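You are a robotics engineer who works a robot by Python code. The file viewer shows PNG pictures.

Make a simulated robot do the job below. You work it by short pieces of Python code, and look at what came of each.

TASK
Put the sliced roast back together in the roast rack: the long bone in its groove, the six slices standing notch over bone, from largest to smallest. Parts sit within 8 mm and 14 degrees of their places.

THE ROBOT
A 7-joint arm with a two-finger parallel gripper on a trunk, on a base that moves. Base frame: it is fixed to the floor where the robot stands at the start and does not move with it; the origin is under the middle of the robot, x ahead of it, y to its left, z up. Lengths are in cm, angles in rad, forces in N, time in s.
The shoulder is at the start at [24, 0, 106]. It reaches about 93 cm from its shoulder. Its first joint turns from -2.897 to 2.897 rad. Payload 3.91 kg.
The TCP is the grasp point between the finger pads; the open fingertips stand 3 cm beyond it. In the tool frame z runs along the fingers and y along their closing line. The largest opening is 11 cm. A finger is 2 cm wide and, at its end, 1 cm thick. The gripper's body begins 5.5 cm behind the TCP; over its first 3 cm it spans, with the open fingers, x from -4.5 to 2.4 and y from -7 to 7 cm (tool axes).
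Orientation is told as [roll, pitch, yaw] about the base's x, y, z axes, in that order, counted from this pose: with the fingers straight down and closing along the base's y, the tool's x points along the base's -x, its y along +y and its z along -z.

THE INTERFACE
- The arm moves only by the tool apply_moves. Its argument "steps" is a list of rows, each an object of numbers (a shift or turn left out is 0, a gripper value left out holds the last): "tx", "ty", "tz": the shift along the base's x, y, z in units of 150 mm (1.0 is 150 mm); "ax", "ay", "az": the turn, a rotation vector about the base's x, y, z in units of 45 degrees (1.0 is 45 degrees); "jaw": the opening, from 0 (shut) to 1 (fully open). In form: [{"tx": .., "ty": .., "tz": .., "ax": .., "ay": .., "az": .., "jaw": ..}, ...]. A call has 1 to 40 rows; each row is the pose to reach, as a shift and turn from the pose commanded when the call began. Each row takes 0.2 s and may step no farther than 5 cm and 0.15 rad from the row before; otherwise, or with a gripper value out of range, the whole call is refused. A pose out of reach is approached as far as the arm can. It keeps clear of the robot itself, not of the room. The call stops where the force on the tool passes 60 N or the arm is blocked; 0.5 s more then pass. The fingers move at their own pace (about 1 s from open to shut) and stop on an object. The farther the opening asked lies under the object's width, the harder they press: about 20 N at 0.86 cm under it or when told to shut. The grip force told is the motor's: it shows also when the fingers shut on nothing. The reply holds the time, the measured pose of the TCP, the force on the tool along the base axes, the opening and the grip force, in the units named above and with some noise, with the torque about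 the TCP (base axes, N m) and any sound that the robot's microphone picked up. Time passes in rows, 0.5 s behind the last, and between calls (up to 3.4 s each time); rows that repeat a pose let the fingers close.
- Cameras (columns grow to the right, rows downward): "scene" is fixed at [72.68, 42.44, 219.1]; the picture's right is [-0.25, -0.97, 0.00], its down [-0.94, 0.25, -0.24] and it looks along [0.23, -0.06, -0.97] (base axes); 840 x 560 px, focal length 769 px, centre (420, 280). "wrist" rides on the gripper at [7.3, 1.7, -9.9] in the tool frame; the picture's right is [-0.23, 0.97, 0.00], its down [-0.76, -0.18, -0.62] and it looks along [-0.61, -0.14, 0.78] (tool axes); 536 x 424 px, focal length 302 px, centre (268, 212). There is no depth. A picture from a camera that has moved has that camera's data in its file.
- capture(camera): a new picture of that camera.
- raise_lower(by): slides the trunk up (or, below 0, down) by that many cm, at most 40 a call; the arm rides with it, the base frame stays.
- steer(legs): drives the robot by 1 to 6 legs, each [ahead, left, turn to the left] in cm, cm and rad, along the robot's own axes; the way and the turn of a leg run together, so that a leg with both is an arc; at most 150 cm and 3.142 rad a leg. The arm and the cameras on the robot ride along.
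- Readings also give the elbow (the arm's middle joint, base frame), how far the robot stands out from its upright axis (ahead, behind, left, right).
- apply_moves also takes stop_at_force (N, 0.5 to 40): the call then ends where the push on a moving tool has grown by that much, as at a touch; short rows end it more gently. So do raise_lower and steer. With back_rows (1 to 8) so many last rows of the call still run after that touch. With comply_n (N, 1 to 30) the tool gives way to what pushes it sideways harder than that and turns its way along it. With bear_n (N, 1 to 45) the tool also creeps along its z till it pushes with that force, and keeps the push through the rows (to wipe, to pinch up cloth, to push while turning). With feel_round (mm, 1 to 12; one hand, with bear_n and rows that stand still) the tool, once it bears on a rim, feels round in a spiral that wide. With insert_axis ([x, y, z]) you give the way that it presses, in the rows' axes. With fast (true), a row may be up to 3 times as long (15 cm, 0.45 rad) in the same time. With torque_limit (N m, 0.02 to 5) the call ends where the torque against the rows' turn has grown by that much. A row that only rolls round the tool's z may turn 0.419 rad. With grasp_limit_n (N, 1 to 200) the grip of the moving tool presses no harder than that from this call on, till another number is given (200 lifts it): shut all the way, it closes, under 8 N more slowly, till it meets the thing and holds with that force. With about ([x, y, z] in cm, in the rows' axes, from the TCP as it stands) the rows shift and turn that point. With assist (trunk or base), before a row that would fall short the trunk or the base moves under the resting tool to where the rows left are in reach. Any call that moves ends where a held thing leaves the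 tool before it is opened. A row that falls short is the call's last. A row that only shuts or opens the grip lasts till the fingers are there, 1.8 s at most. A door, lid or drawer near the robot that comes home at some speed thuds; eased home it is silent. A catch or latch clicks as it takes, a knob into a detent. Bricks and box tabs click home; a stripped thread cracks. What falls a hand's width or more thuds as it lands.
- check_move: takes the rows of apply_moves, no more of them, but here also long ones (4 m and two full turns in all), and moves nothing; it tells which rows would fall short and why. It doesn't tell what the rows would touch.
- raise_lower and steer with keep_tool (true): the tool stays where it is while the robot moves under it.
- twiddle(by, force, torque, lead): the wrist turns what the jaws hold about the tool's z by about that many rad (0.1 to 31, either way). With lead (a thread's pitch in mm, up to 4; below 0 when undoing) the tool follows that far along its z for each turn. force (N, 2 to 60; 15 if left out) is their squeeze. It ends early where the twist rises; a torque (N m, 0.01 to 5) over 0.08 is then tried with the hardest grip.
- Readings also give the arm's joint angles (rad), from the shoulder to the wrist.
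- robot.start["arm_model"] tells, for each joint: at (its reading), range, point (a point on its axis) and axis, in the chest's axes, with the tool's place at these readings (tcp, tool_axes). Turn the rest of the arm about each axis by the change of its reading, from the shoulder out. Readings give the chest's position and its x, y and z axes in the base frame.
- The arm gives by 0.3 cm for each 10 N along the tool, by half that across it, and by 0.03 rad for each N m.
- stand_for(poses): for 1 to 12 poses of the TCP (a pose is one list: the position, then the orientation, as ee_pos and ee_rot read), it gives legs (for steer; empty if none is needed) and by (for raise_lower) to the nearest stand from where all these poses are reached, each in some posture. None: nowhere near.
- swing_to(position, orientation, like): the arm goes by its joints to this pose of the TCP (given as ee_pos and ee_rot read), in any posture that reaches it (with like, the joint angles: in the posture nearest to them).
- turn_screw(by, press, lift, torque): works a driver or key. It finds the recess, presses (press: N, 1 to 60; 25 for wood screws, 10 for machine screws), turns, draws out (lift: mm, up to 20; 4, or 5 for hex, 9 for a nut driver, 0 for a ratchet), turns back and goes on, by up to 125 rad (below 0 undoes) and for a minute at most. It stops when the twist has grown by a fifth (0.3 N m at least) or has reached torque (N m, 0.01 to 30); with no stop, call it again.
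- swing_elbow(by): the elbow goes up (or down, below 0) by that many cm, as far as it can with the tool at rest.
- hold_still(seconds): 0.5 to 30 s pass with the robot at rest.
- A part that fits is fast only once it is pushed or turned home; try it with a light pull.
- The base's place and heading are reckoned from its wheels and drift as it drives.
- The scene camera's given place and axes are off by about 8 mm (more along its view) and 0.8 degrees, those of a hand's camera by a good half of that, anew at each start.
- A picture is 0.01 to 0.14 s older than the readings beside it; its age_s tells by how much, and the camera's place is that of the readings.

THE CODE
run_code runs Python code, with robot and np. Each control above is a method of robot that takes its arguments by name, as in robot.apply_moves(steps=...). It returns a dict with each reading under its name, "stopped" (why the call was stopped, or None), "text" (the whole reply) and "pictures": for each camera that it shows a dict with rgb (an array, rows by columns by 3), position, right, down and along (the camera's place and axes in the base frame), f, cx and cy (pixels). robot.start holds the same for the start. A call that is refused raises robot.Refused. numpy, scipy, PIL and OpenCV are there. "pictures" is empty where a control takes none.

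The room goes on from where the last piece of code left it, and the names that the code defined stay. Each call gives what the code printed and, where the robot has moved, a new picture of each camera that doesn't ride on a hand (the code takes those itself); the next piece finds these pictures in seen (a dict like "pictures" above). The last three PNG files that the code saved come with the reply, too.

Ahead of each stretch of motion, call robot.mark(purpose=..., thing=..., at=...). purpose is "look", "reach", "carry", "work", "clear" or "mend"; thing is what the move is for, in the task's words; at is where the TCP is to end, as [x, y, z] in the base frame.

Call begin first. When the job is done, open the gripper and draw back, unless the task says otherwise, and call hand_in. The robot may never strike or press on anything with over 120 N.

Request:
begin()

```text
The code runs in /workdir/runs/start0.
clock: 0.0
ee_pos: [39.29, -39.26, 107.61]
ee_rot: [0.0, 0.0, -0.001]
wrist_force: [0.1, -0.1, 0.8]
moment: [0.04, -0.01, -0.02]
opening: 11.02
gripper_force: 0.1
joint angles: [0.134, 1.99, 1.262, 1.904, 1.072, 1.7, 1.005]
elbow: [55.56, -7.79, 121.59]
trunk travel left (down, up): [-57.5, 10.7]
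robot x, y, heading: [-0.04, -0.38, -0.002]
stands out: [63.4, 34.0, 34.0, 46.3]
chest position: [14.05, 0.01, 106.1]
chest axes: [[1.0, 0.0, 0.0], [0.0, 1.0, 0.0], [0.0, 0.0, 1.0]]
at 0 s; pictures: scene
```

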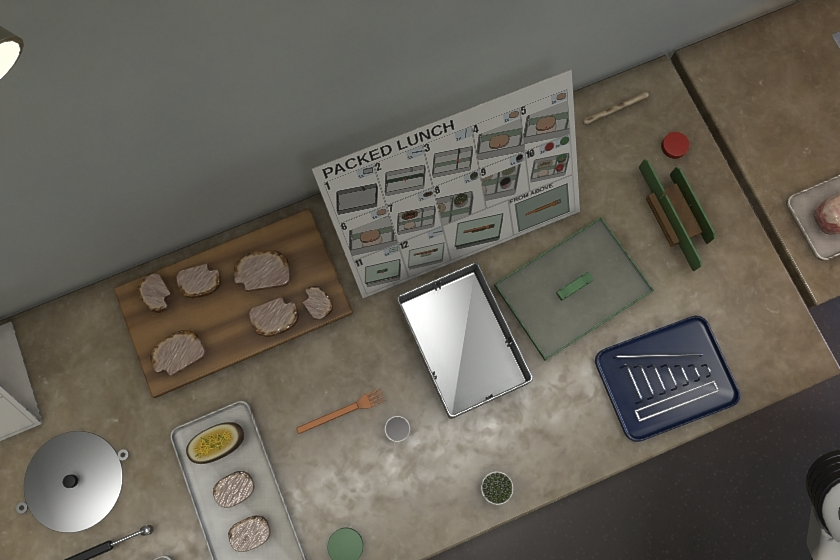

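```python
from PIL import Image
import numpy as np
print({k:(v if k not in('pictures','text') else None) for k,v in robot.start.items()})
S0=robot.start['pictures']['scene']
print({k:v for k,v in S0.items() if k!='rgb'})
def crop(p,box,s,name):
    im=Image.fromarray(p['rgb']).crop(box); im=im.resize((im.width*s,im.height*s),Image.BICUBIC); im.save(name)
crop(S0,(580,300,760,450),6,'rack.png')
crop(S0,(110,200,360,400),5,'board.png')
w=robot.capture(camera='wrist')
W0=w['pictures']['wrist']
print({k:v for k,v in W0.items() if k!='rgb'})
crop(W0,(0,0,536,424),2,'w0.png')
```

```text
{'stopped': None, 'text': None, 'clock': 0.0, 'ee_pos': [39.29, -39.26, 107.61], 'ee_rot': [0.0, 0.0, -0.001], 'wrist_force': [0.1, -0.1, 0.8], 'moment': [0.04, -0.01, -0.02], 'opening': 11.02, 'gripper_force': 0.1, 'joint angles': [0.134, 1.99, 1.262, 1.904, 1.072, 1.7, 1.005], 'elbow': [55.56, -7.79, 121.59], 'trunk travel left (down, up)': [-57.5, 10.7], 'robot x, y, heading': [-0.04, -0.38, -0.002], 'stands out': [63.4, 34.0, 34.0, 46.3], 'chest position': [14.05, 0.01, 106.1], 'chest axes': [[1.0, 0.0, 0.0], [0.0, 1.0, 0.0], [0.0, 0.0, 1.0]], 'pictures': None, 'arm_model': {'at': [0.13404, 1.98985, 1.26205, 1.90346, 1.07093, 1.70065, 1.00479], 'range': [[-2.86234, 2.86234], [-1.15192, 2.16421], [-2.56563, 2.56563], [0.03491, 2.56563], [-2.86234, 2.86234], [-2.00713, 2.00713], [-3.00197, 3.00197]], 'point': [[10.0, 0.0, 10.0], [10.0, 0.0, 0.0], [19.78, -1.32, 4.39], [41.71, -7.67, 15.63], [38.31, -18.79, 18.8], [25.29, -39.27, 21.96], [25.29, -39.27, 14.96]], 'axis': [[0.0, 0.0, -1.0], [-0.1337, -0.991, 0.0], [0.9053, -0.1221, 0.4069], [0.3435, -0.353, -0.8703], [-0.5319, -0.8369, 0.1295], [0.844, -0.5364, 0.0], [0.0, 0.0, -1.0]], 'slides': [False, False, False, False, False, False, False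], 'tcp': [25.29, -39.27, 1.46], 'tool_axes': [[-1.0, 0.0001, 0.0], [0.0001, 1.0, 0.0], [0.0, 0.0, -1.0]]}}
{'position': array([ 72.68,  42.44, 219.1 ]), 'right': array([-0.2526, -0.9676,  0.    ]), 'down': array([-0.9392,  0.2452, -0.2405]), 'along': array([ 0.2327, -0.0608, -0.9706]), 'f': 769.3, 'cx': 420.0, 'cy': 280.0, 'age_s': 0.02}
{'position': array([ 31.93, -37.54, 117.17]), 'right': array([0.2269, 0.9739, 0.0016]), 'down': array([ 0.7615, -0.1785,  0.6232]), 'along': array([ 0.6072, -0.1401, -0.7821]), 'f': 301.9, 'cx': 268.0, 'cy': 212.0, 'age_s': 0.047}
at 0 s; pictures: rack.png, board.png, w0.png
```

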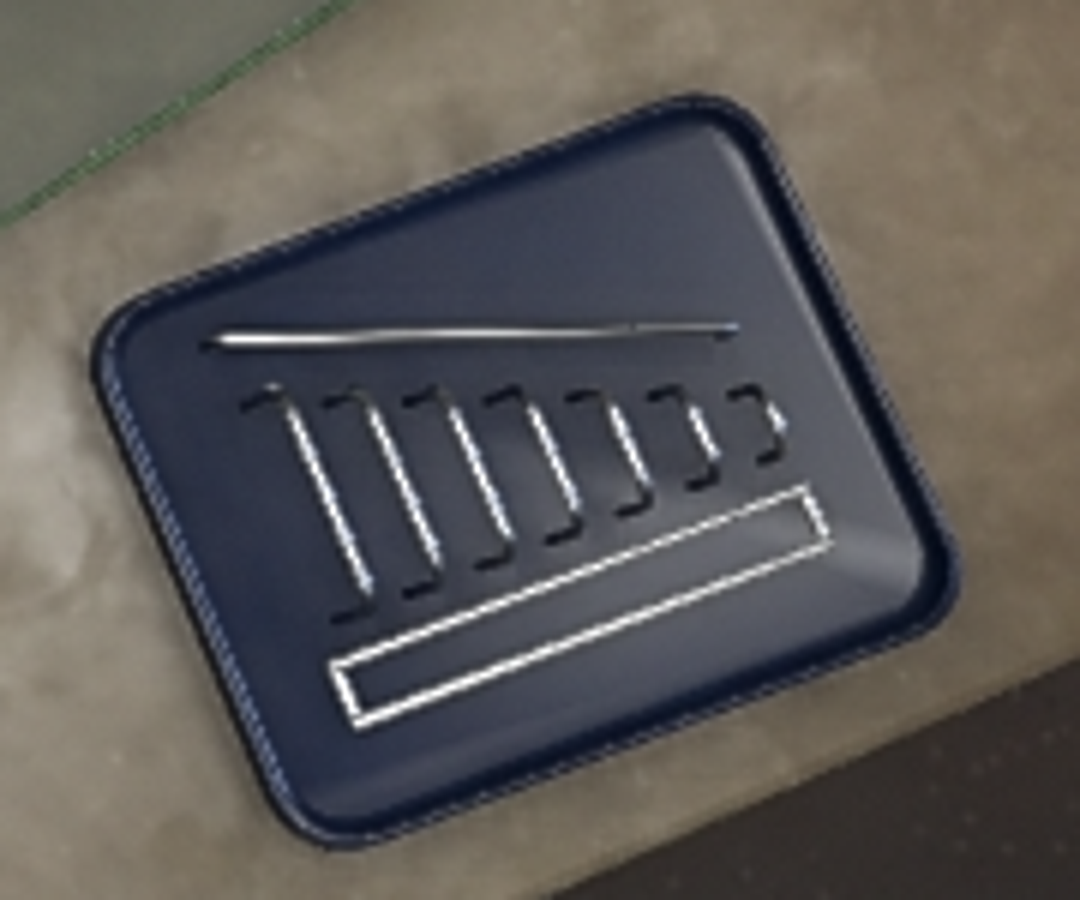

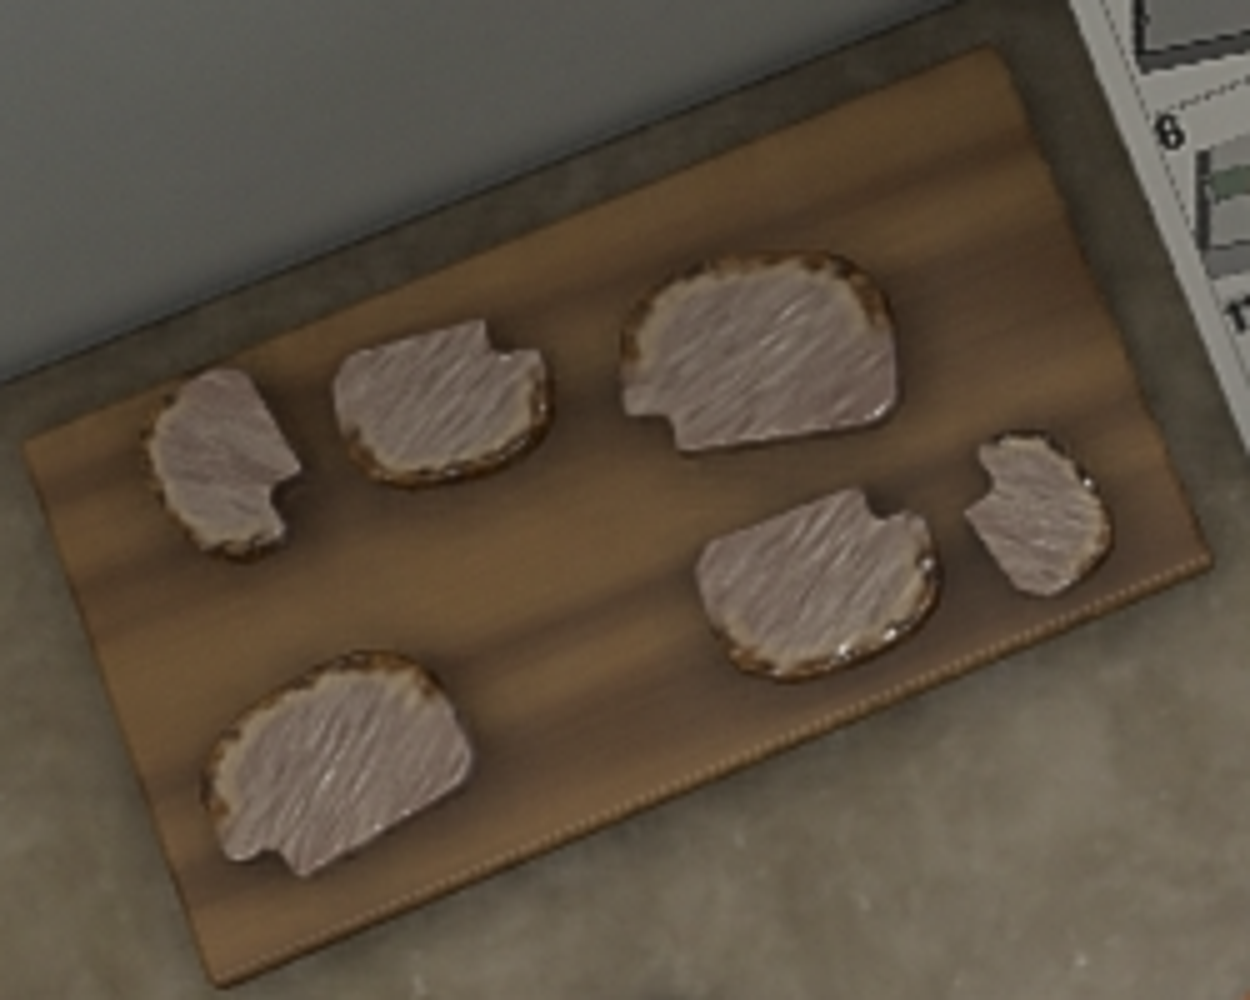

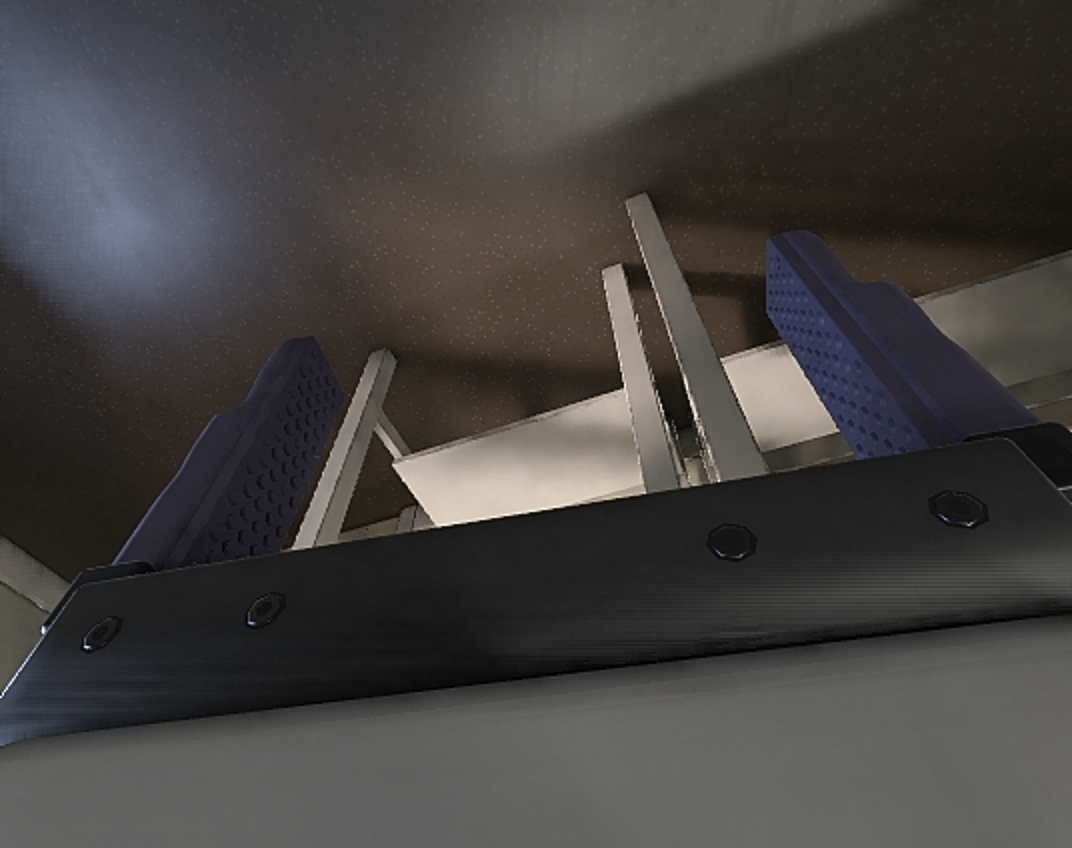

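```python
import cv2
ims=[robot.capture(camera='scene')['pictures']['scene']['rgb'].astype(float) for i in range(8)]
SA=dict(S0); SA['rgb']=np.clip(np.mean(ims,0),0,255).astype(np.uint8)
def ray(p,u,v):
    d=p['along']+p['right']*(u-p['cx'])/p['f']+p['down']*(v-p['cy'])/p['f']; return d/np.linalg.norm(d)
def onz(p,u,v,z):
    d=ray(p,u,v); return p['position']+d*(z-p['position'][2])/d[2]
def proj(p,X):
    d=np.asarray(X,float)-p['position']; z=d@p['along']
    return np.stack([p['cx']+p['f']*(d@p['right'])/z,p['cy']+p['f']*(d@p['down'])/z],-1)
def ortho(p,z,x0,x1,y0,y1,s,name=None,grid=5,gain=1.0):
    # image: up=+x, left=+y
    H=int((x1-x0)*s);W=int((y1-y0)*s)
    xs=x1-(np.arange(H)+.5)/s; ys=y1-(np.arange(W)+.5)/s
    X=np.stack(np.broadcast_arrays(xs[:,None],ys[None,:],z),-1)
    uv=proj(p,X).astype(np.float32)
    im=cv2.remap(p['rgb'],uv[...,0]-.5,uv[...,1]-.5,cv2.INTER_CUBIC)
    im=np.clip(im*gain,0,255).astype(np.uint8)
    if grid:
        ov=im.copy()
        for x in np.arange(np.ceil(x0/grid)*grid,x1,grid):
            r=int((x1-x)*s); cv2.line(ov,(0,r),(W,r),(0,255,255),1); cv2.putText(im,'%g'%x,(2,r-2),0,.45,(255,255,0),1)
        for y in np.arange(np.ceil(y0/grid)*grid,y1,grid):
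            c=int((y1-y)*s); cv2.line(ov,(c,0),(c,H),(0,255,255),1); cv2.putText(im,'%g'%y,(c+2,12),0,.45,(255,255,0),1)
        im=cv2.addWeighted(im,.8,ov,.2,0)
    if name: Image.fromarray(im).save(name)
    return im
ortho(SA,88,40,165,-60,115,7,'o.png',10,1.3)
crop(SA,(0,0,840,560),2,'s.png')
crop(SA,(560,60,760,280),5,'bone.png')
```

```text
at 0 s; pictures: o.png, s.png, bone.png
```

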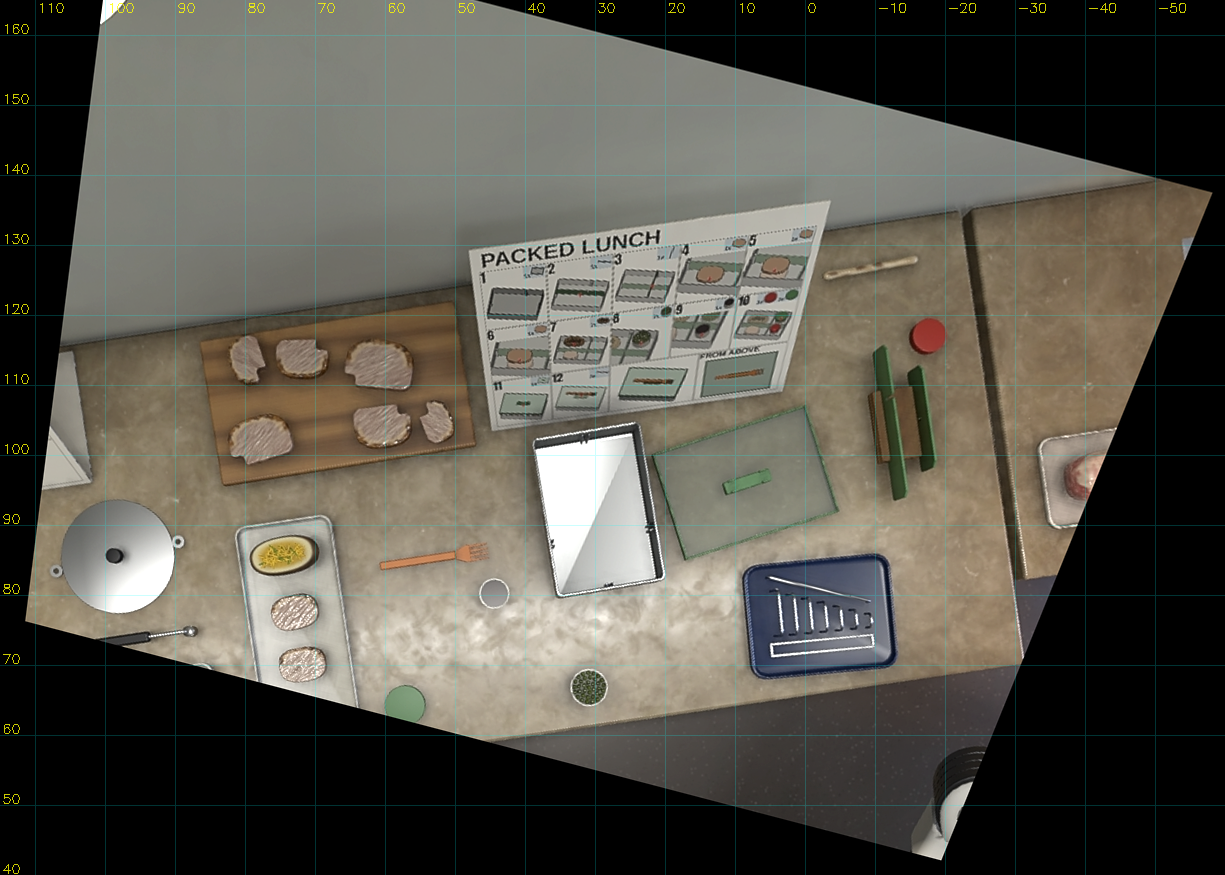

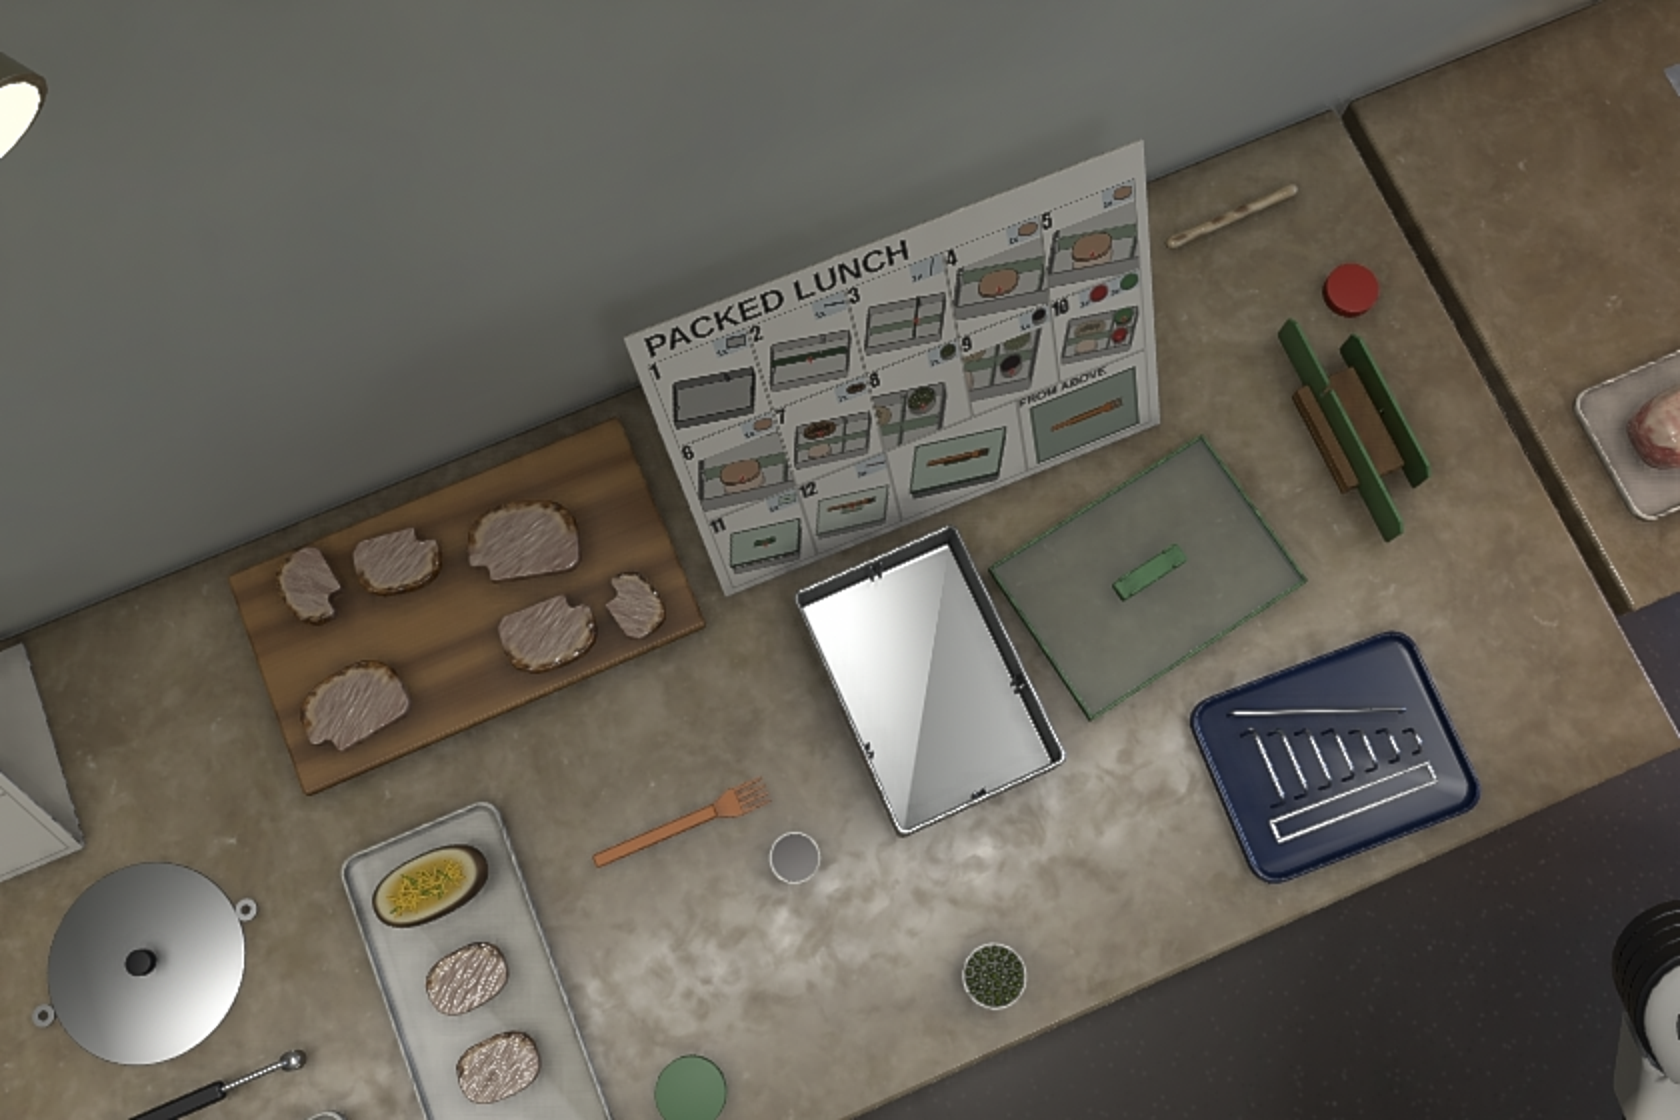

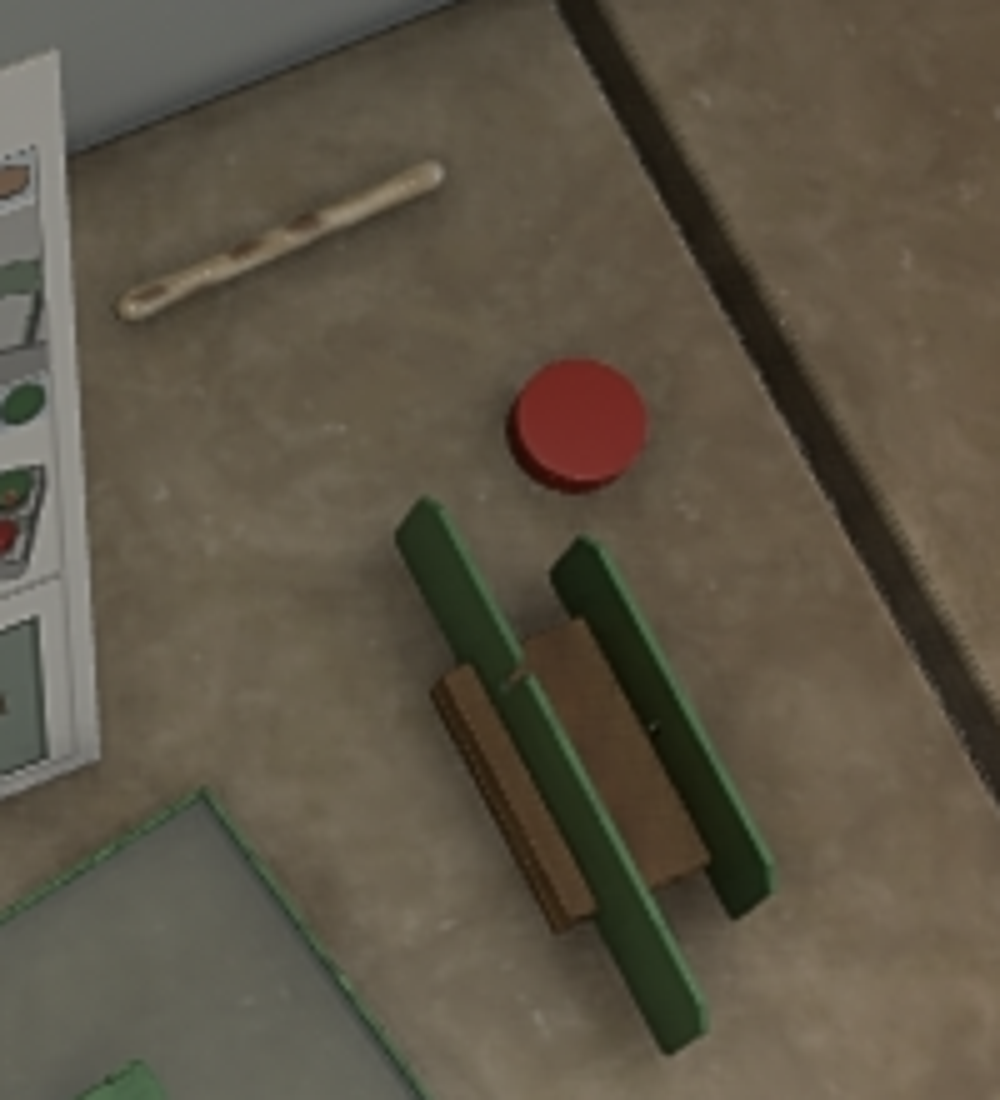

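```python
ims=[robot.capture(camera='wrist')['pictures']['wrist']['rgb'].astype(float) for i in range(6)]
WA=dict(W0); WA['rgb']=np.clip(np.mean(ims,0),0,255).astype(np.uint8)
crop(WA,(130,80,430,290),4,'w0.png')
for uv in [(626,200),(645,193),(603,268),(622,264),(372,351),(388,348),(396,356)]:
    print(uv,onz(W0,uv[0]/2,uv[1]/2,0).round(1))
for z in (75,80,85,90,95):
    print(z,[onz(S0,u/2,v/2,z)[:2].round(1).tolist() for u,v in [(1335,110),(1612,610),(1680,736),(845,1118),(1352,102),(1632,607),(0,640)]])
crop(SA,(580,300,760,450),7,'rack.png')
```

```text
(626, 200) [ 73.4 -29.3   0. ]
(645, 193) [ 72.9 -25.6   0. ]
(603, 268) [ 86.1 -35.8   0. ]
(622, 264) [ 86.1 -31.9   0. ]
(372, 351) [ 93.9 -89.9   0. ]
(388, 348) [ 94. -86.   0.]
(396, 356) [ 96.4 -85.1   0. ]
75 [[140.9, -28.6], [83.8, -36.8], [70.9, -38.6], [57.9, 45.8], [141.3, -30.6], [83.6, -38.8], [119.8, 112.8]]
80 [[138.5, -26.1], [83.4, -34.1], [70.9, -35.7], [58.4, 45.7], [138.9, -28.1], [83.2, -36.0], [118.2, 110.4]]
85 [[136.2, -23.7], [83.0, -31.3], [71.0, -32.9], [58.9, 45.6], [136.6, -25.5], [82.8, -33.2], [116.6, 107.9]]
90 [[133.8, -21.2], [82.6, -28.6], [71.0, -30.1], [59.4, 45.5], [134.2, -23.0], [82.4, -30.3], [114.9, 105.5]]
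95 [[131.4, -18.7], [82.2, -25.8], [71.1, -27.3], [59.9, 45.4], [131.8, -20.5], [82.1, -27.5], [113.3, 103.1]]
at 0 s; pictures: w0.png, rack.png
```

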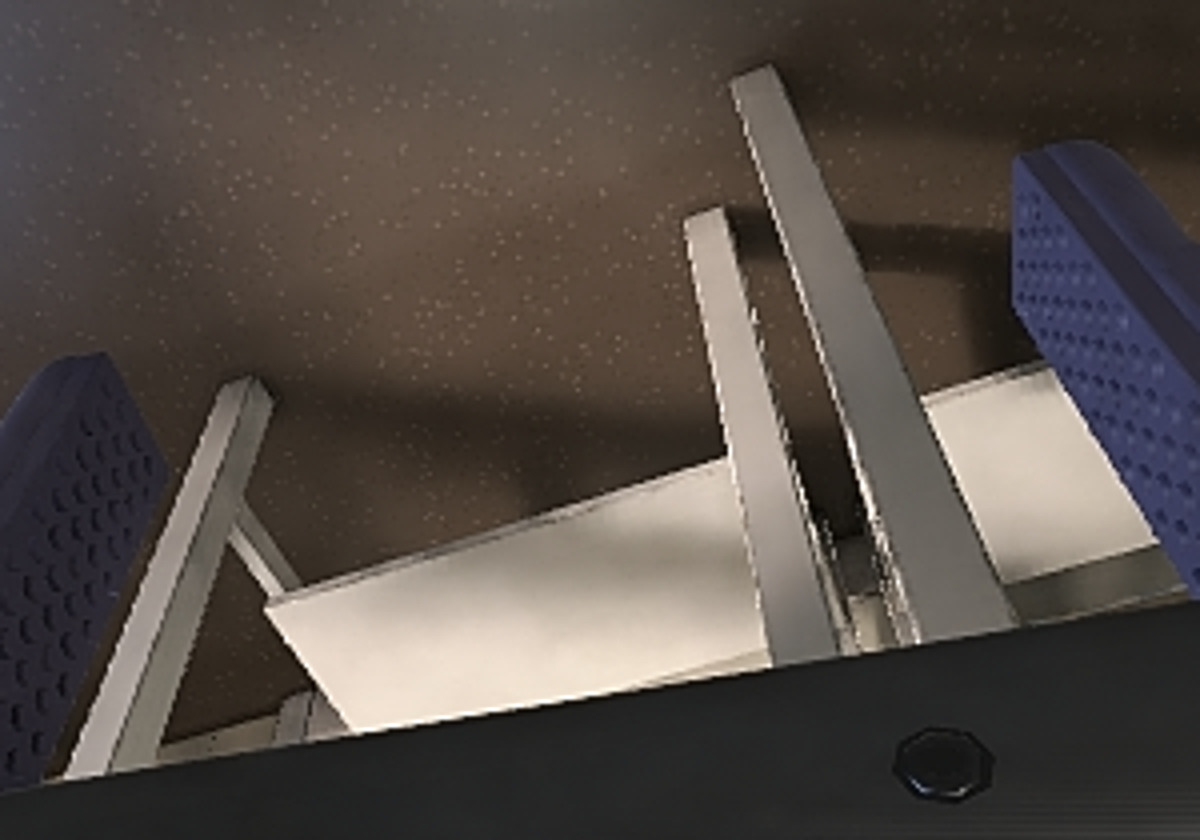

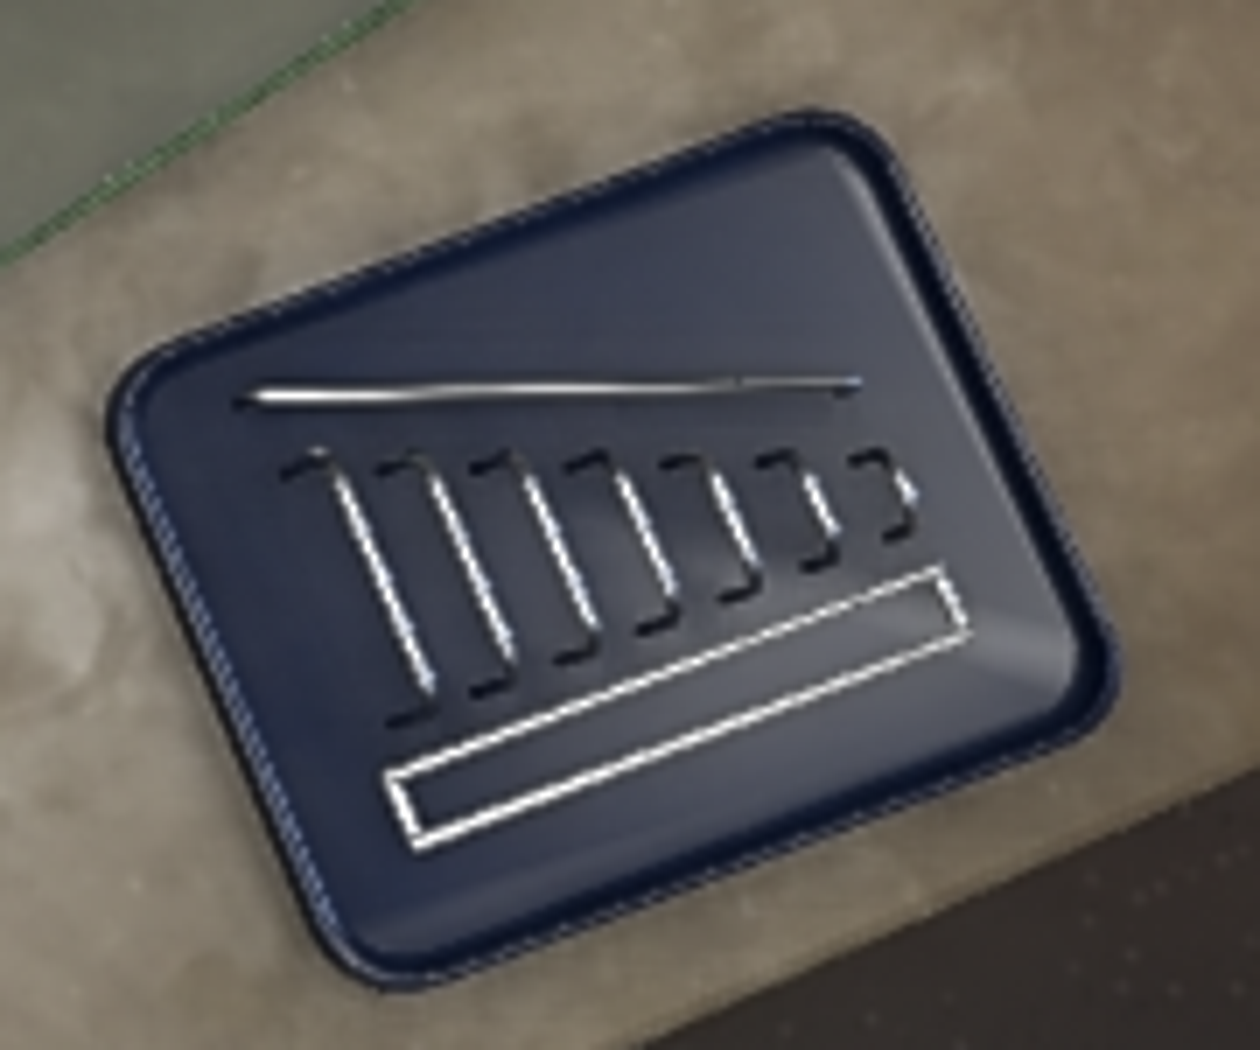

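```python
from scipy.spatial.transform import Rotation as Rot
R0=np.diag([-1.,1,-1])
def Rof(rpy): return Rot.from_euler('xyz',rpy).as_matrix()@R0
def rpyof(R): return Rot.from_matrix(R@R0.T).as_euler('xyz')
Rt=Rof(w['ee_rot']); Pt=np.array(w['ee_pos'])
WT=dict(WA); 
WT['position']=Rt.T@(W0['position']-Pt)
for k in('right','down','along'): WT[k]=Rt.T@W0[k]
print({k:np.round(v,4) for k,v in WT.items() if k!='rgb'})
def onplane(p,u,v,n,c):
    d=ray(p,u,v); n=np.asarray(n,float); return p['position']+d*(c-p['position']@n)/(d@n)
for uv in [(80,588),(1015,438),(0,695),(1072,505),(0,745),(1072,615)]:
    print(uv,onplane(WT,uv[0]/2,uv[1]/2,[1,0,0],2.4).round(2),onplane(WT,uv[0]/2,uv[1]/2,[0,0,1],-5.5).round(2))
im=Image.fromarray(np.clip(WA['rgb']*1.8,0,255).astype(np.uint8)).resize((1608,1272),Image.BICUBIC)
a=np.array(im)
for sy in(-1,1):
    for X in [(1,5.5,3),(-1,5.5,3),(1,6.5,3),(1,5.5,0),(-1,5.5,0),(1,5.5,-3),(2.4,7,-5.5),(2.4,5,-5.5)]:
        uv=proj(WT,[X[0],sy*X[1],X[2]])*3; cv2.circle(a,(int(uv[0]),int(uv[1])),4,(255,0,0),-1)
Image.fromarray(a).save('w0.png')
ortho(SA,92,92,124,44,90,28,'o.png',5,1.5)
ortho(SA,89.5,112,138,-25,8,36,'bone.png',5,1.5)
```

```text
Traceback (most recent call last):
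  File "code4", line 6, in <module>
    Rt=Rof(w['ee_rot']); Pt=np.array(w['ee_pos'])
           ~^^^^^^^^^^
KeyError: 'ee_rot'
at 0 s; pictures: none, as the robot has not moved
```

```python
print(w.keys(), w['text'])
Rt=Rof(robot.start['ee_rot']); Pt=np.array(robot.start['ee_pos'])
WT=dict(WA); 
WT['position']=Rt.T@(W0['position']-Pt)
for k in('right','down','along'): WT[k]=Rt.T@W0[k]
print({k:np.round(v,4) for k,v in WT.items() if k!='rgb'})
def onplane(p,u,v,n,c):
    d=ray(p,u,v); n=np.asarray(n,float); return p['position']+d*(c-p['position']@n)/(d@n)
for uv in [(80,588),(1015,438),(0,695),(1072,505),(0,745),(1072,615)]:
    print(uv,onplane(WT,uv[0]/2,uv[1]/2,[1,0,0],2.4).round(2),onplane(WT,uv[0]/2,uv[1]/2,[0,0,1],-5.5).round(2))
im=Image.fromarray(np.clip(WA['rgb']*1.8,0,255).astype(np.uint8)).resize((1608,1272),Image.BICUBIC)
a=np.array(im)
for sy in(-1,1):
    for X in [(1,5.5,3),(-1,5.5,3),(1,6.5,3),(1,5.5,0),(-1,5.5,0),(1,5.5,-3),(2.4,7,-5.5),(2.4,5,-5.5)]:
        uv=proj(WT,[X[0],sy*X[1],X[2]])*3; cv2.circle(a,(int(uv[0]),int(uv[1])),4,(255,0,0),-1)
Image.fromarray(a).save('w0.png')
ortho(SA,92,92,124,44,90,28,'o.png',5,1.5)
ortho(SA,89.5,112,138,-25,8,36,'bone.png',5,1.5)
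```

```text
dict_keys(['stopped', 'text', 'taken', 'pictures']) taken
{'position': array([ 7.3617,  1.7126, -9.56  ]), 'right': array([-0.2259,  0.9741, -0.0016]), 'down': array([-0.7617, -0.1777, -0.6232]), 'along': array([-0.6073, -0.1395,  0.7821]), 'f': np.float64(301.9), 'cx': np.float64(268.0), 'cy': np.float64(212.0), 'age_s': np.float64(0.047)}
(80, 588) [ 2.4  -5.41 -4.83] [ 3.11 -4.39 -5.5 ]
(1015, 438) [ 2.4   5.59 -4.83] [ 3.1   5.05 -5.5 ]
(0, 695) [ 2.4  -5.47 -6.22] [ 1.33 -7.02 -5.5 ]
(1072, 505) [ 2.4   5.54 -5.76] [ 2.06  5.8  -5.5 ]
(0, 745) [ 2.4 -5.  -6.8] [ 0.07 -8.15 -5.5 ]
(1072, 615) [ 2.4   4.88 -6.8 ] [ 0.06  6.37 -5.5 ]
at 0 s; pictures: w0.png, o.png, bone.png
```

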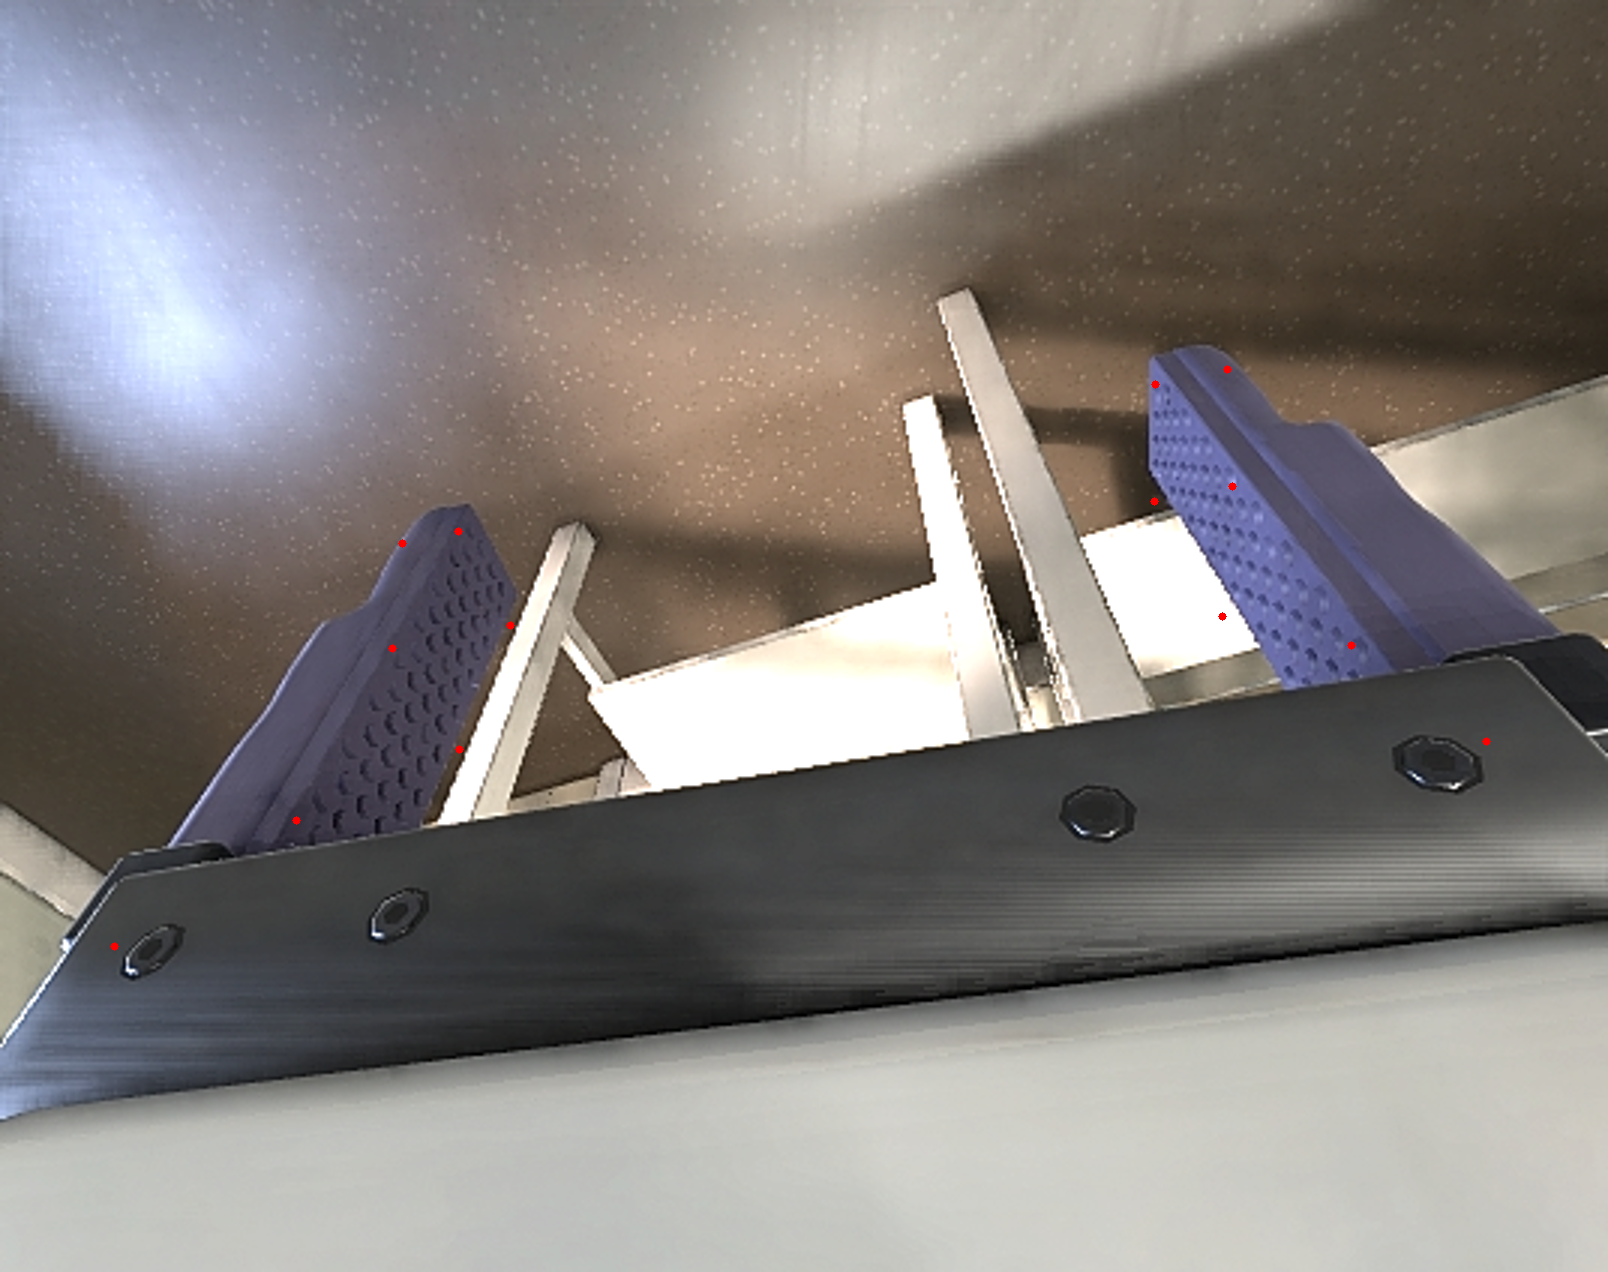

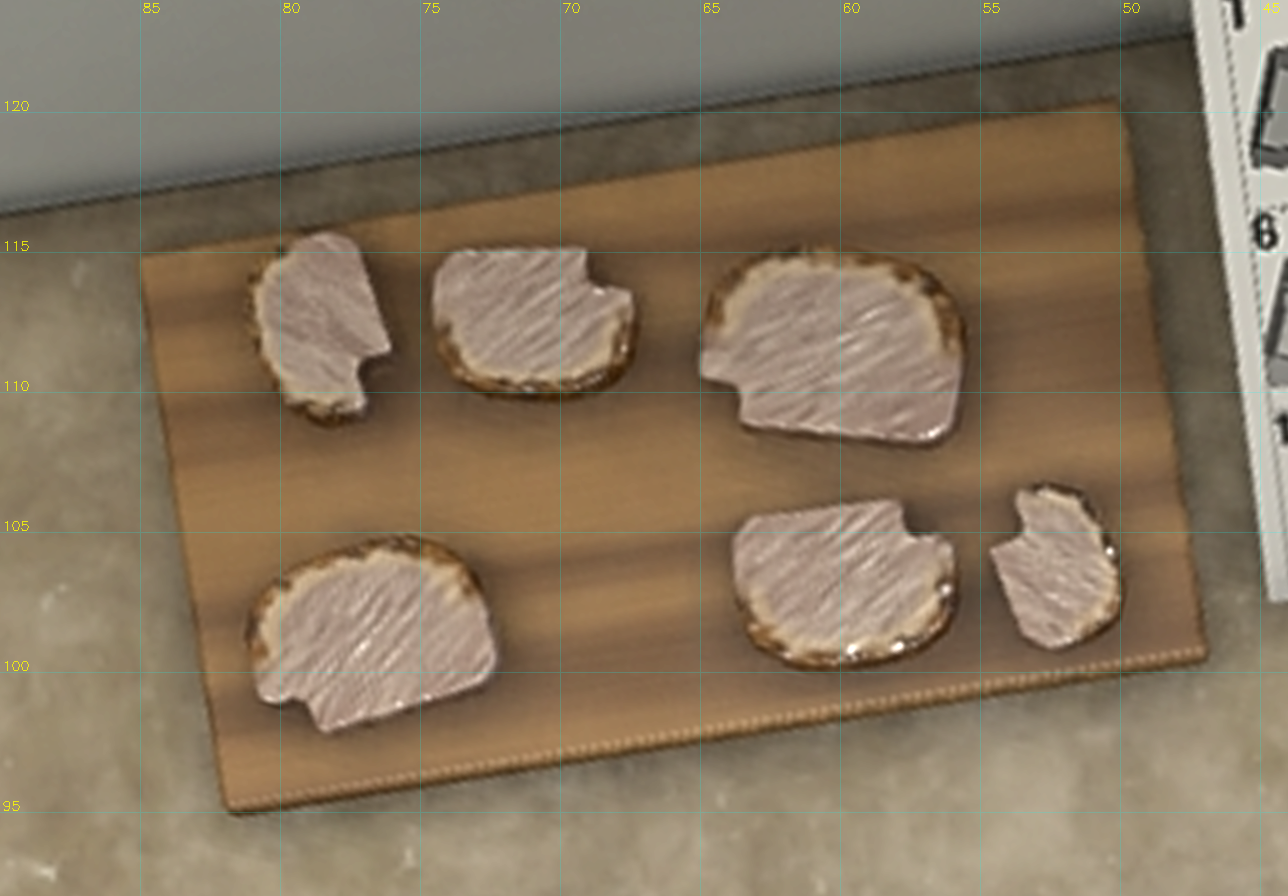

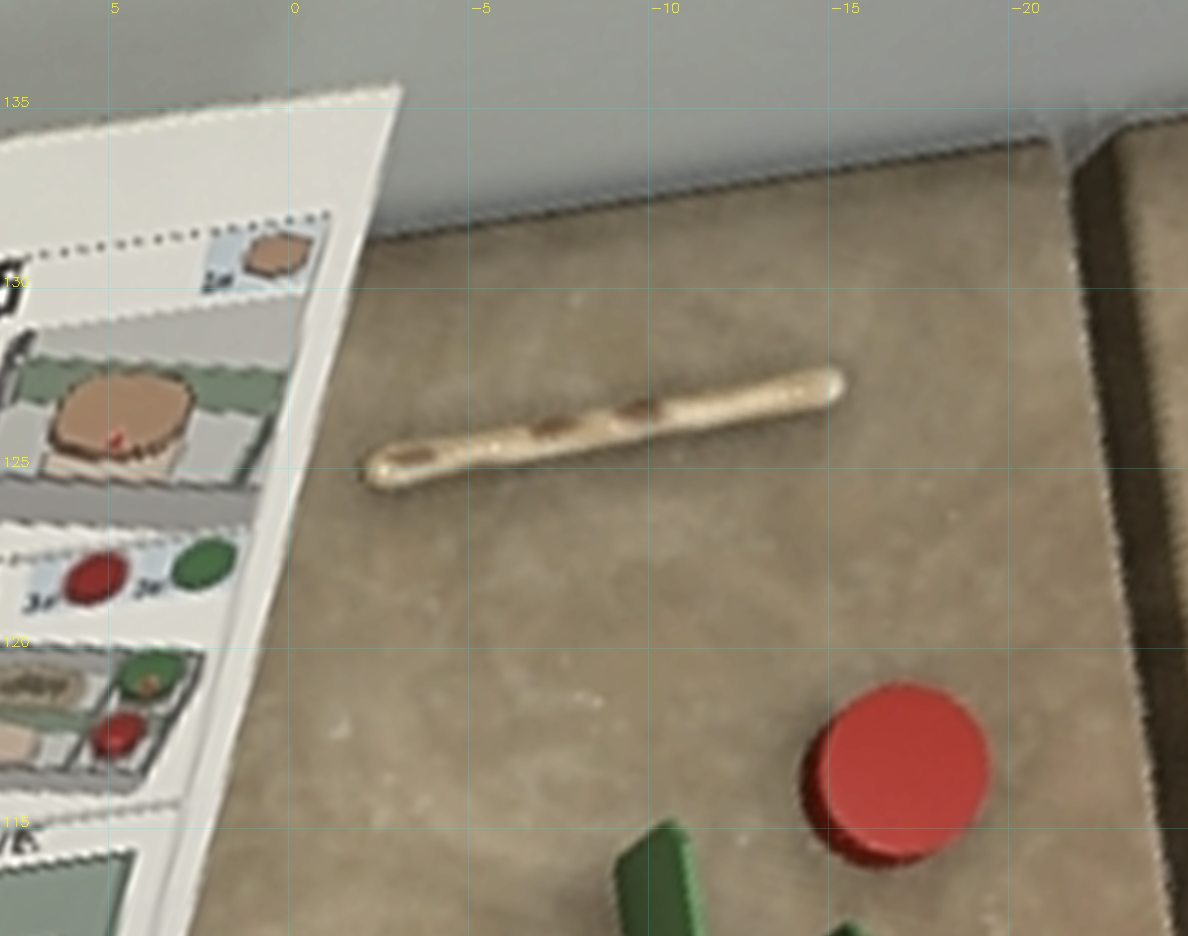

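```python
AM=robot.start['arm_model']
Q0=np.array(AM['at']); RNG=np.array(AM['range']); PTS=np.array(AM['point']); AXS=np.array(AM['axis']); AXS/=np.linalg.norm(AXS,axis=1)[:,None]
TCP0=np.array(AM['tcp']); TA0=np.array(AM['tool_axes']).T
def rv(a):
    t=np.linalg.norm(a)
    if t<1e-12: return np.eye(3)
    k=np.asarray(a)/t;K=np.array([[0,-k[2],k[1]],[k[2],0,-k[0]],[-k[1],k[0],0]]);return np.eye(3)+np.sin(t)*K+(1-np.cos(t))*K@K
def logR(R): return Rot.from_matrix(R).as_rotvec()
def Rz(d): return rv([0,0,np.radians(d)])
def Rx(d): return rv([np.radians(d),0,0])
def Ry(d): return rv([0,np.radians(d),0])
def fk(q,ch):
    # ch=(pos,heading deg)
    R=Rz(ch[1]); t=np.array(ch[0],float); P=[];A=[]
    for i in range(7):
        P.append(R@PTS[i]+t);A.append(R@AXS[i])
        Ri=rv(AXS[i]*(q[i]-Q0[i])); t=t+R@(PTS[i]-Ri@PTS[i]); R=R@Ri
    return R@TCP0+t,R@TA0,np.array(P),np.array(A)
def ik(p,R,q,ch,it=60,center=0.0):
    q=np.array(q,float)
    for k in range(it):
        t,Rc,P,A=fk(q,ch)
        e=np.r_[(p-t)/30,logR(R@Rc.T)]
        J=np.vstack([np.cross(A,t-P).T/30,A.T])
        Ji=J.T@np.linalg.inv(J@J.T+1e-4*np.eye(6))
        dq=Ji@e
        if center and k<it-8:
            m=(q-RNG.mean(1))/(np.diff(RNG)[:,0]/2); dq+=(np.eye(7)-Ji@J)@(-center*m**5)
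        n=np.abs(dq).max()
        if n>.3:dq*=.3/n
        q=np.clip(q+dq,RNG[:,0],RNG[:,1])
        if not center and np.linalg.norm(e)<1e-4:break
    t,Rc,P,A=fk(q,ch)
    return q,np.linalg.norm(p-t)+30*np.linalg.norm(logR(R@Rc.T))
TH=8.6; ED=np.array([np.cos(np.radians(TH)),np.sin(np.radians(TH)),0]); EL=np.array([-ED[1],ED[0],0])
def chest(l,head=TH,z=116,d=-37):
    b=ED*(65.6+d)+EL*l
    return (b+Rz(head)@np.array([14.05,0,0])+[0,0,z],head)
def Rtool(yaw,tilt=0,side=0):
    # yaw: camera side points to Rz(yaw)*(-x). tilt>0: hand leans to the camera side. side>0: leans to tool +y
    return Rz(yaw)@Ry(-tilt)@Rx(-side)@R0
rng=np.random.default_rng(0)
def sols(p,R,ch,n=40):
    out=[]
    for i in range(n):
        q,e=ik(np.array(p,float),R,rng.uniform(RNG[:,0],RNG[:,1]),ch,50,.2)
        if e<.1 and not any(np.abs(q-o).max()<.4 for o in out): out.append(q)
    for q in sorted(out,key=lambda q:-fk(q,ch)[2][3][2]):
        print('  ',q.round(2),'elbow',fk(q,ch)[2][3].round(0),'margin',np.minimum(q-RNG[:,0],RNG[:,1]-q).min().round(2))
    return out
print(fk(np.zeros(7),([0,0,0],0)))
print('bone'); sols([125.7,-8.8,91],Rtool(TH+90,0,12),chest(-20,z=112))
print('placeA'); sols([77,1,94],Rtool(-85,-55),chest(30,z=112))
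print('pickC'); sols([102,60,93],Rtool(8,35),chest(30,z=112))
print('pickA'); _=sols([111,60,93],Rtool(175,-20),chest(30,z=112))
```

```text
(array([ 1.00107879e+01,  9.53958610e-03, -9.25008326e+01]), array([[-1.00000000e+00,  6.14245778e-05,  6.97912420e-05],
       [ 6.14217619e-05,  1.00000000e+00, -4.03487023e-05],
       [-6.97937206e-05, -4.03444156e-05, -9.99999997e-01]]), array([[ 1.00000000e+01,  0.00000000e+00,  1.00000000e+01],
       [ 1.00000000e+01,  0.00000000e+00,  0.00000000e+00],
       [ 9.99462525e+00, -5.33664946e-04, -1.08010588e+01],
       [ 1.35252227e+01,  6.64162311e-03, -3.60026427e+01],
       [ 9.99856414e+00,  7.94722077e-03, -4.75276580e+01],
       [ 1.00093572e+01,  1.03667345e-02, -7.20008326e+01],
       [ 1.00098457e+01,  1.00842936e-02, -7.90008326e+01]]), array([[ 0.00000000e+00,  0.00000000e+00, -1.00000000e+00],
       [-6.44902616e-05, -9.99999998e-01,  0.00000000e+00],
       [-5.65035710e-06,  3.75103495e-05, -9.99999999e-01],
       [-2.71216904e-05, -1.00000000e+00,  1.57080090e-05],
       [ 6.45904493e-05, -2.99089599e-05, -9.99999997e-01],
       [-1.01439647e-04, -9.99999994e-01,  4.03416226e-05],
       [ 6.97912420e-05, -4.03487023e-05, -9.99999997e-01]]))
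bone
   [ 0.48  1.91 -2.3   1.01 -0.92  1.01  1.86] elbow [ 89. -21. 122.] margin 0.26
   [-0.39  1.56  1.58  1.01  1.69  1.38  0.94] elbow [ 88.   4. 112.] margin 0.6
   [-0.39  1.55  1.56  1.01 -1.43 -1.4  -2.2 ] elbow [ 88.   4. 111.] margin 0.61
   [ 0.61  1.47 -1.42  1.01  1.33 -1.45 -1.19] elbow [ 89. -25. 109.] margin 0.56
   [ 0.6   1.44 -1.36  1.01 -1.87  1.48  1.95] elbow [ 89. -24. 108.] margin 0.52
   [ 0.41  1.14 -0.64  1.01  0.6  -1.77 -1.41] elbow [ 88. -18. 100.] margin 0.24
placeA
   [ 1.83  1.58 -1.75  1.28 -0.66  1.86 -2.  ] elbow [ 47.   1. 112.] margin 0.15
   [ 1.84  1.46 -1.59  1.28  2.36 -1.93  1.23] elbow [ 47.   2. 108.] margin 0.07
pickC
   [ 0.63  1.69 -1.71  1.9  -2.12  1.26 -1.73] elbow [ 81.  24. 116.] margin 0.48
   [-1.25  1.61  1.66  1.9   1.98  1.    2.36] elbow [ 57.  72. 113.] margin 0.55
   [ 0.65  1.46 -1.55  1.9   0.89 -1.44  1.28] elbow [ 81.  24. 108.] margin 0.56
   [-1.25  1.44  1.54  1.9  -1.08 -1.16 -0.7 ] elbow [ 57.  72. 108.] margin 0.67
   [-2.54 -1.15  1.83  1.9  -2.47  1.66 -2.08] elbow [79. 26. 98.] margin 0.0
   [ 1.94 -1.12 -1.86  1.9   2.24  1.43  2.63] elbow [58. 69. 97.] margin 0.03
   [-2.57 -1.05  1.92  1.9   0.59 -1.72  0.98] elbow [78. 28. 95.] margin 0.1
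   [ 2.   -0.99 -1.99  1.9  -0.8  -1.54 -0.42] elbow [59. 66. 93.] margin 0.16
   [ 0.5   0.93 -1.09  1.9   0.47 -1.79  0.86] elbow [77. 30. 92.] margin 0.22
   [ 0.03  0.61 -0.42  1.9   0.01 -1.9   0.4 ] elbow [71. 42. 84.] margin 0.11
pickA
   [ 0.43  1.61 -1.61  1.33 -1.84  1.4   1.17] elbow [ 83.  31. 113.] margin 0.55
   [-0.9   1.53  1.51  1.33 -1.45 -1.28  2.94] elbow [ 68.  67. 111.] margin 0.06
   [-0.86  1.33  1.24  1.33  1.94  1.48 -0.15] elbow [ 69.  66. 104.] margin 0.53
   [ 0.39  1.33 -1.24  1.33  0.93 -1.66 -2.09] elbow [ 83.  33. 104.] margin 0.35
   [-0.47  0.95  0.39  1.33 -0.47 -1.86 -2.94] elbow [74. 55. 94.] margin 0.06
at 0 s; pictures: none, as the robot has not moved
```

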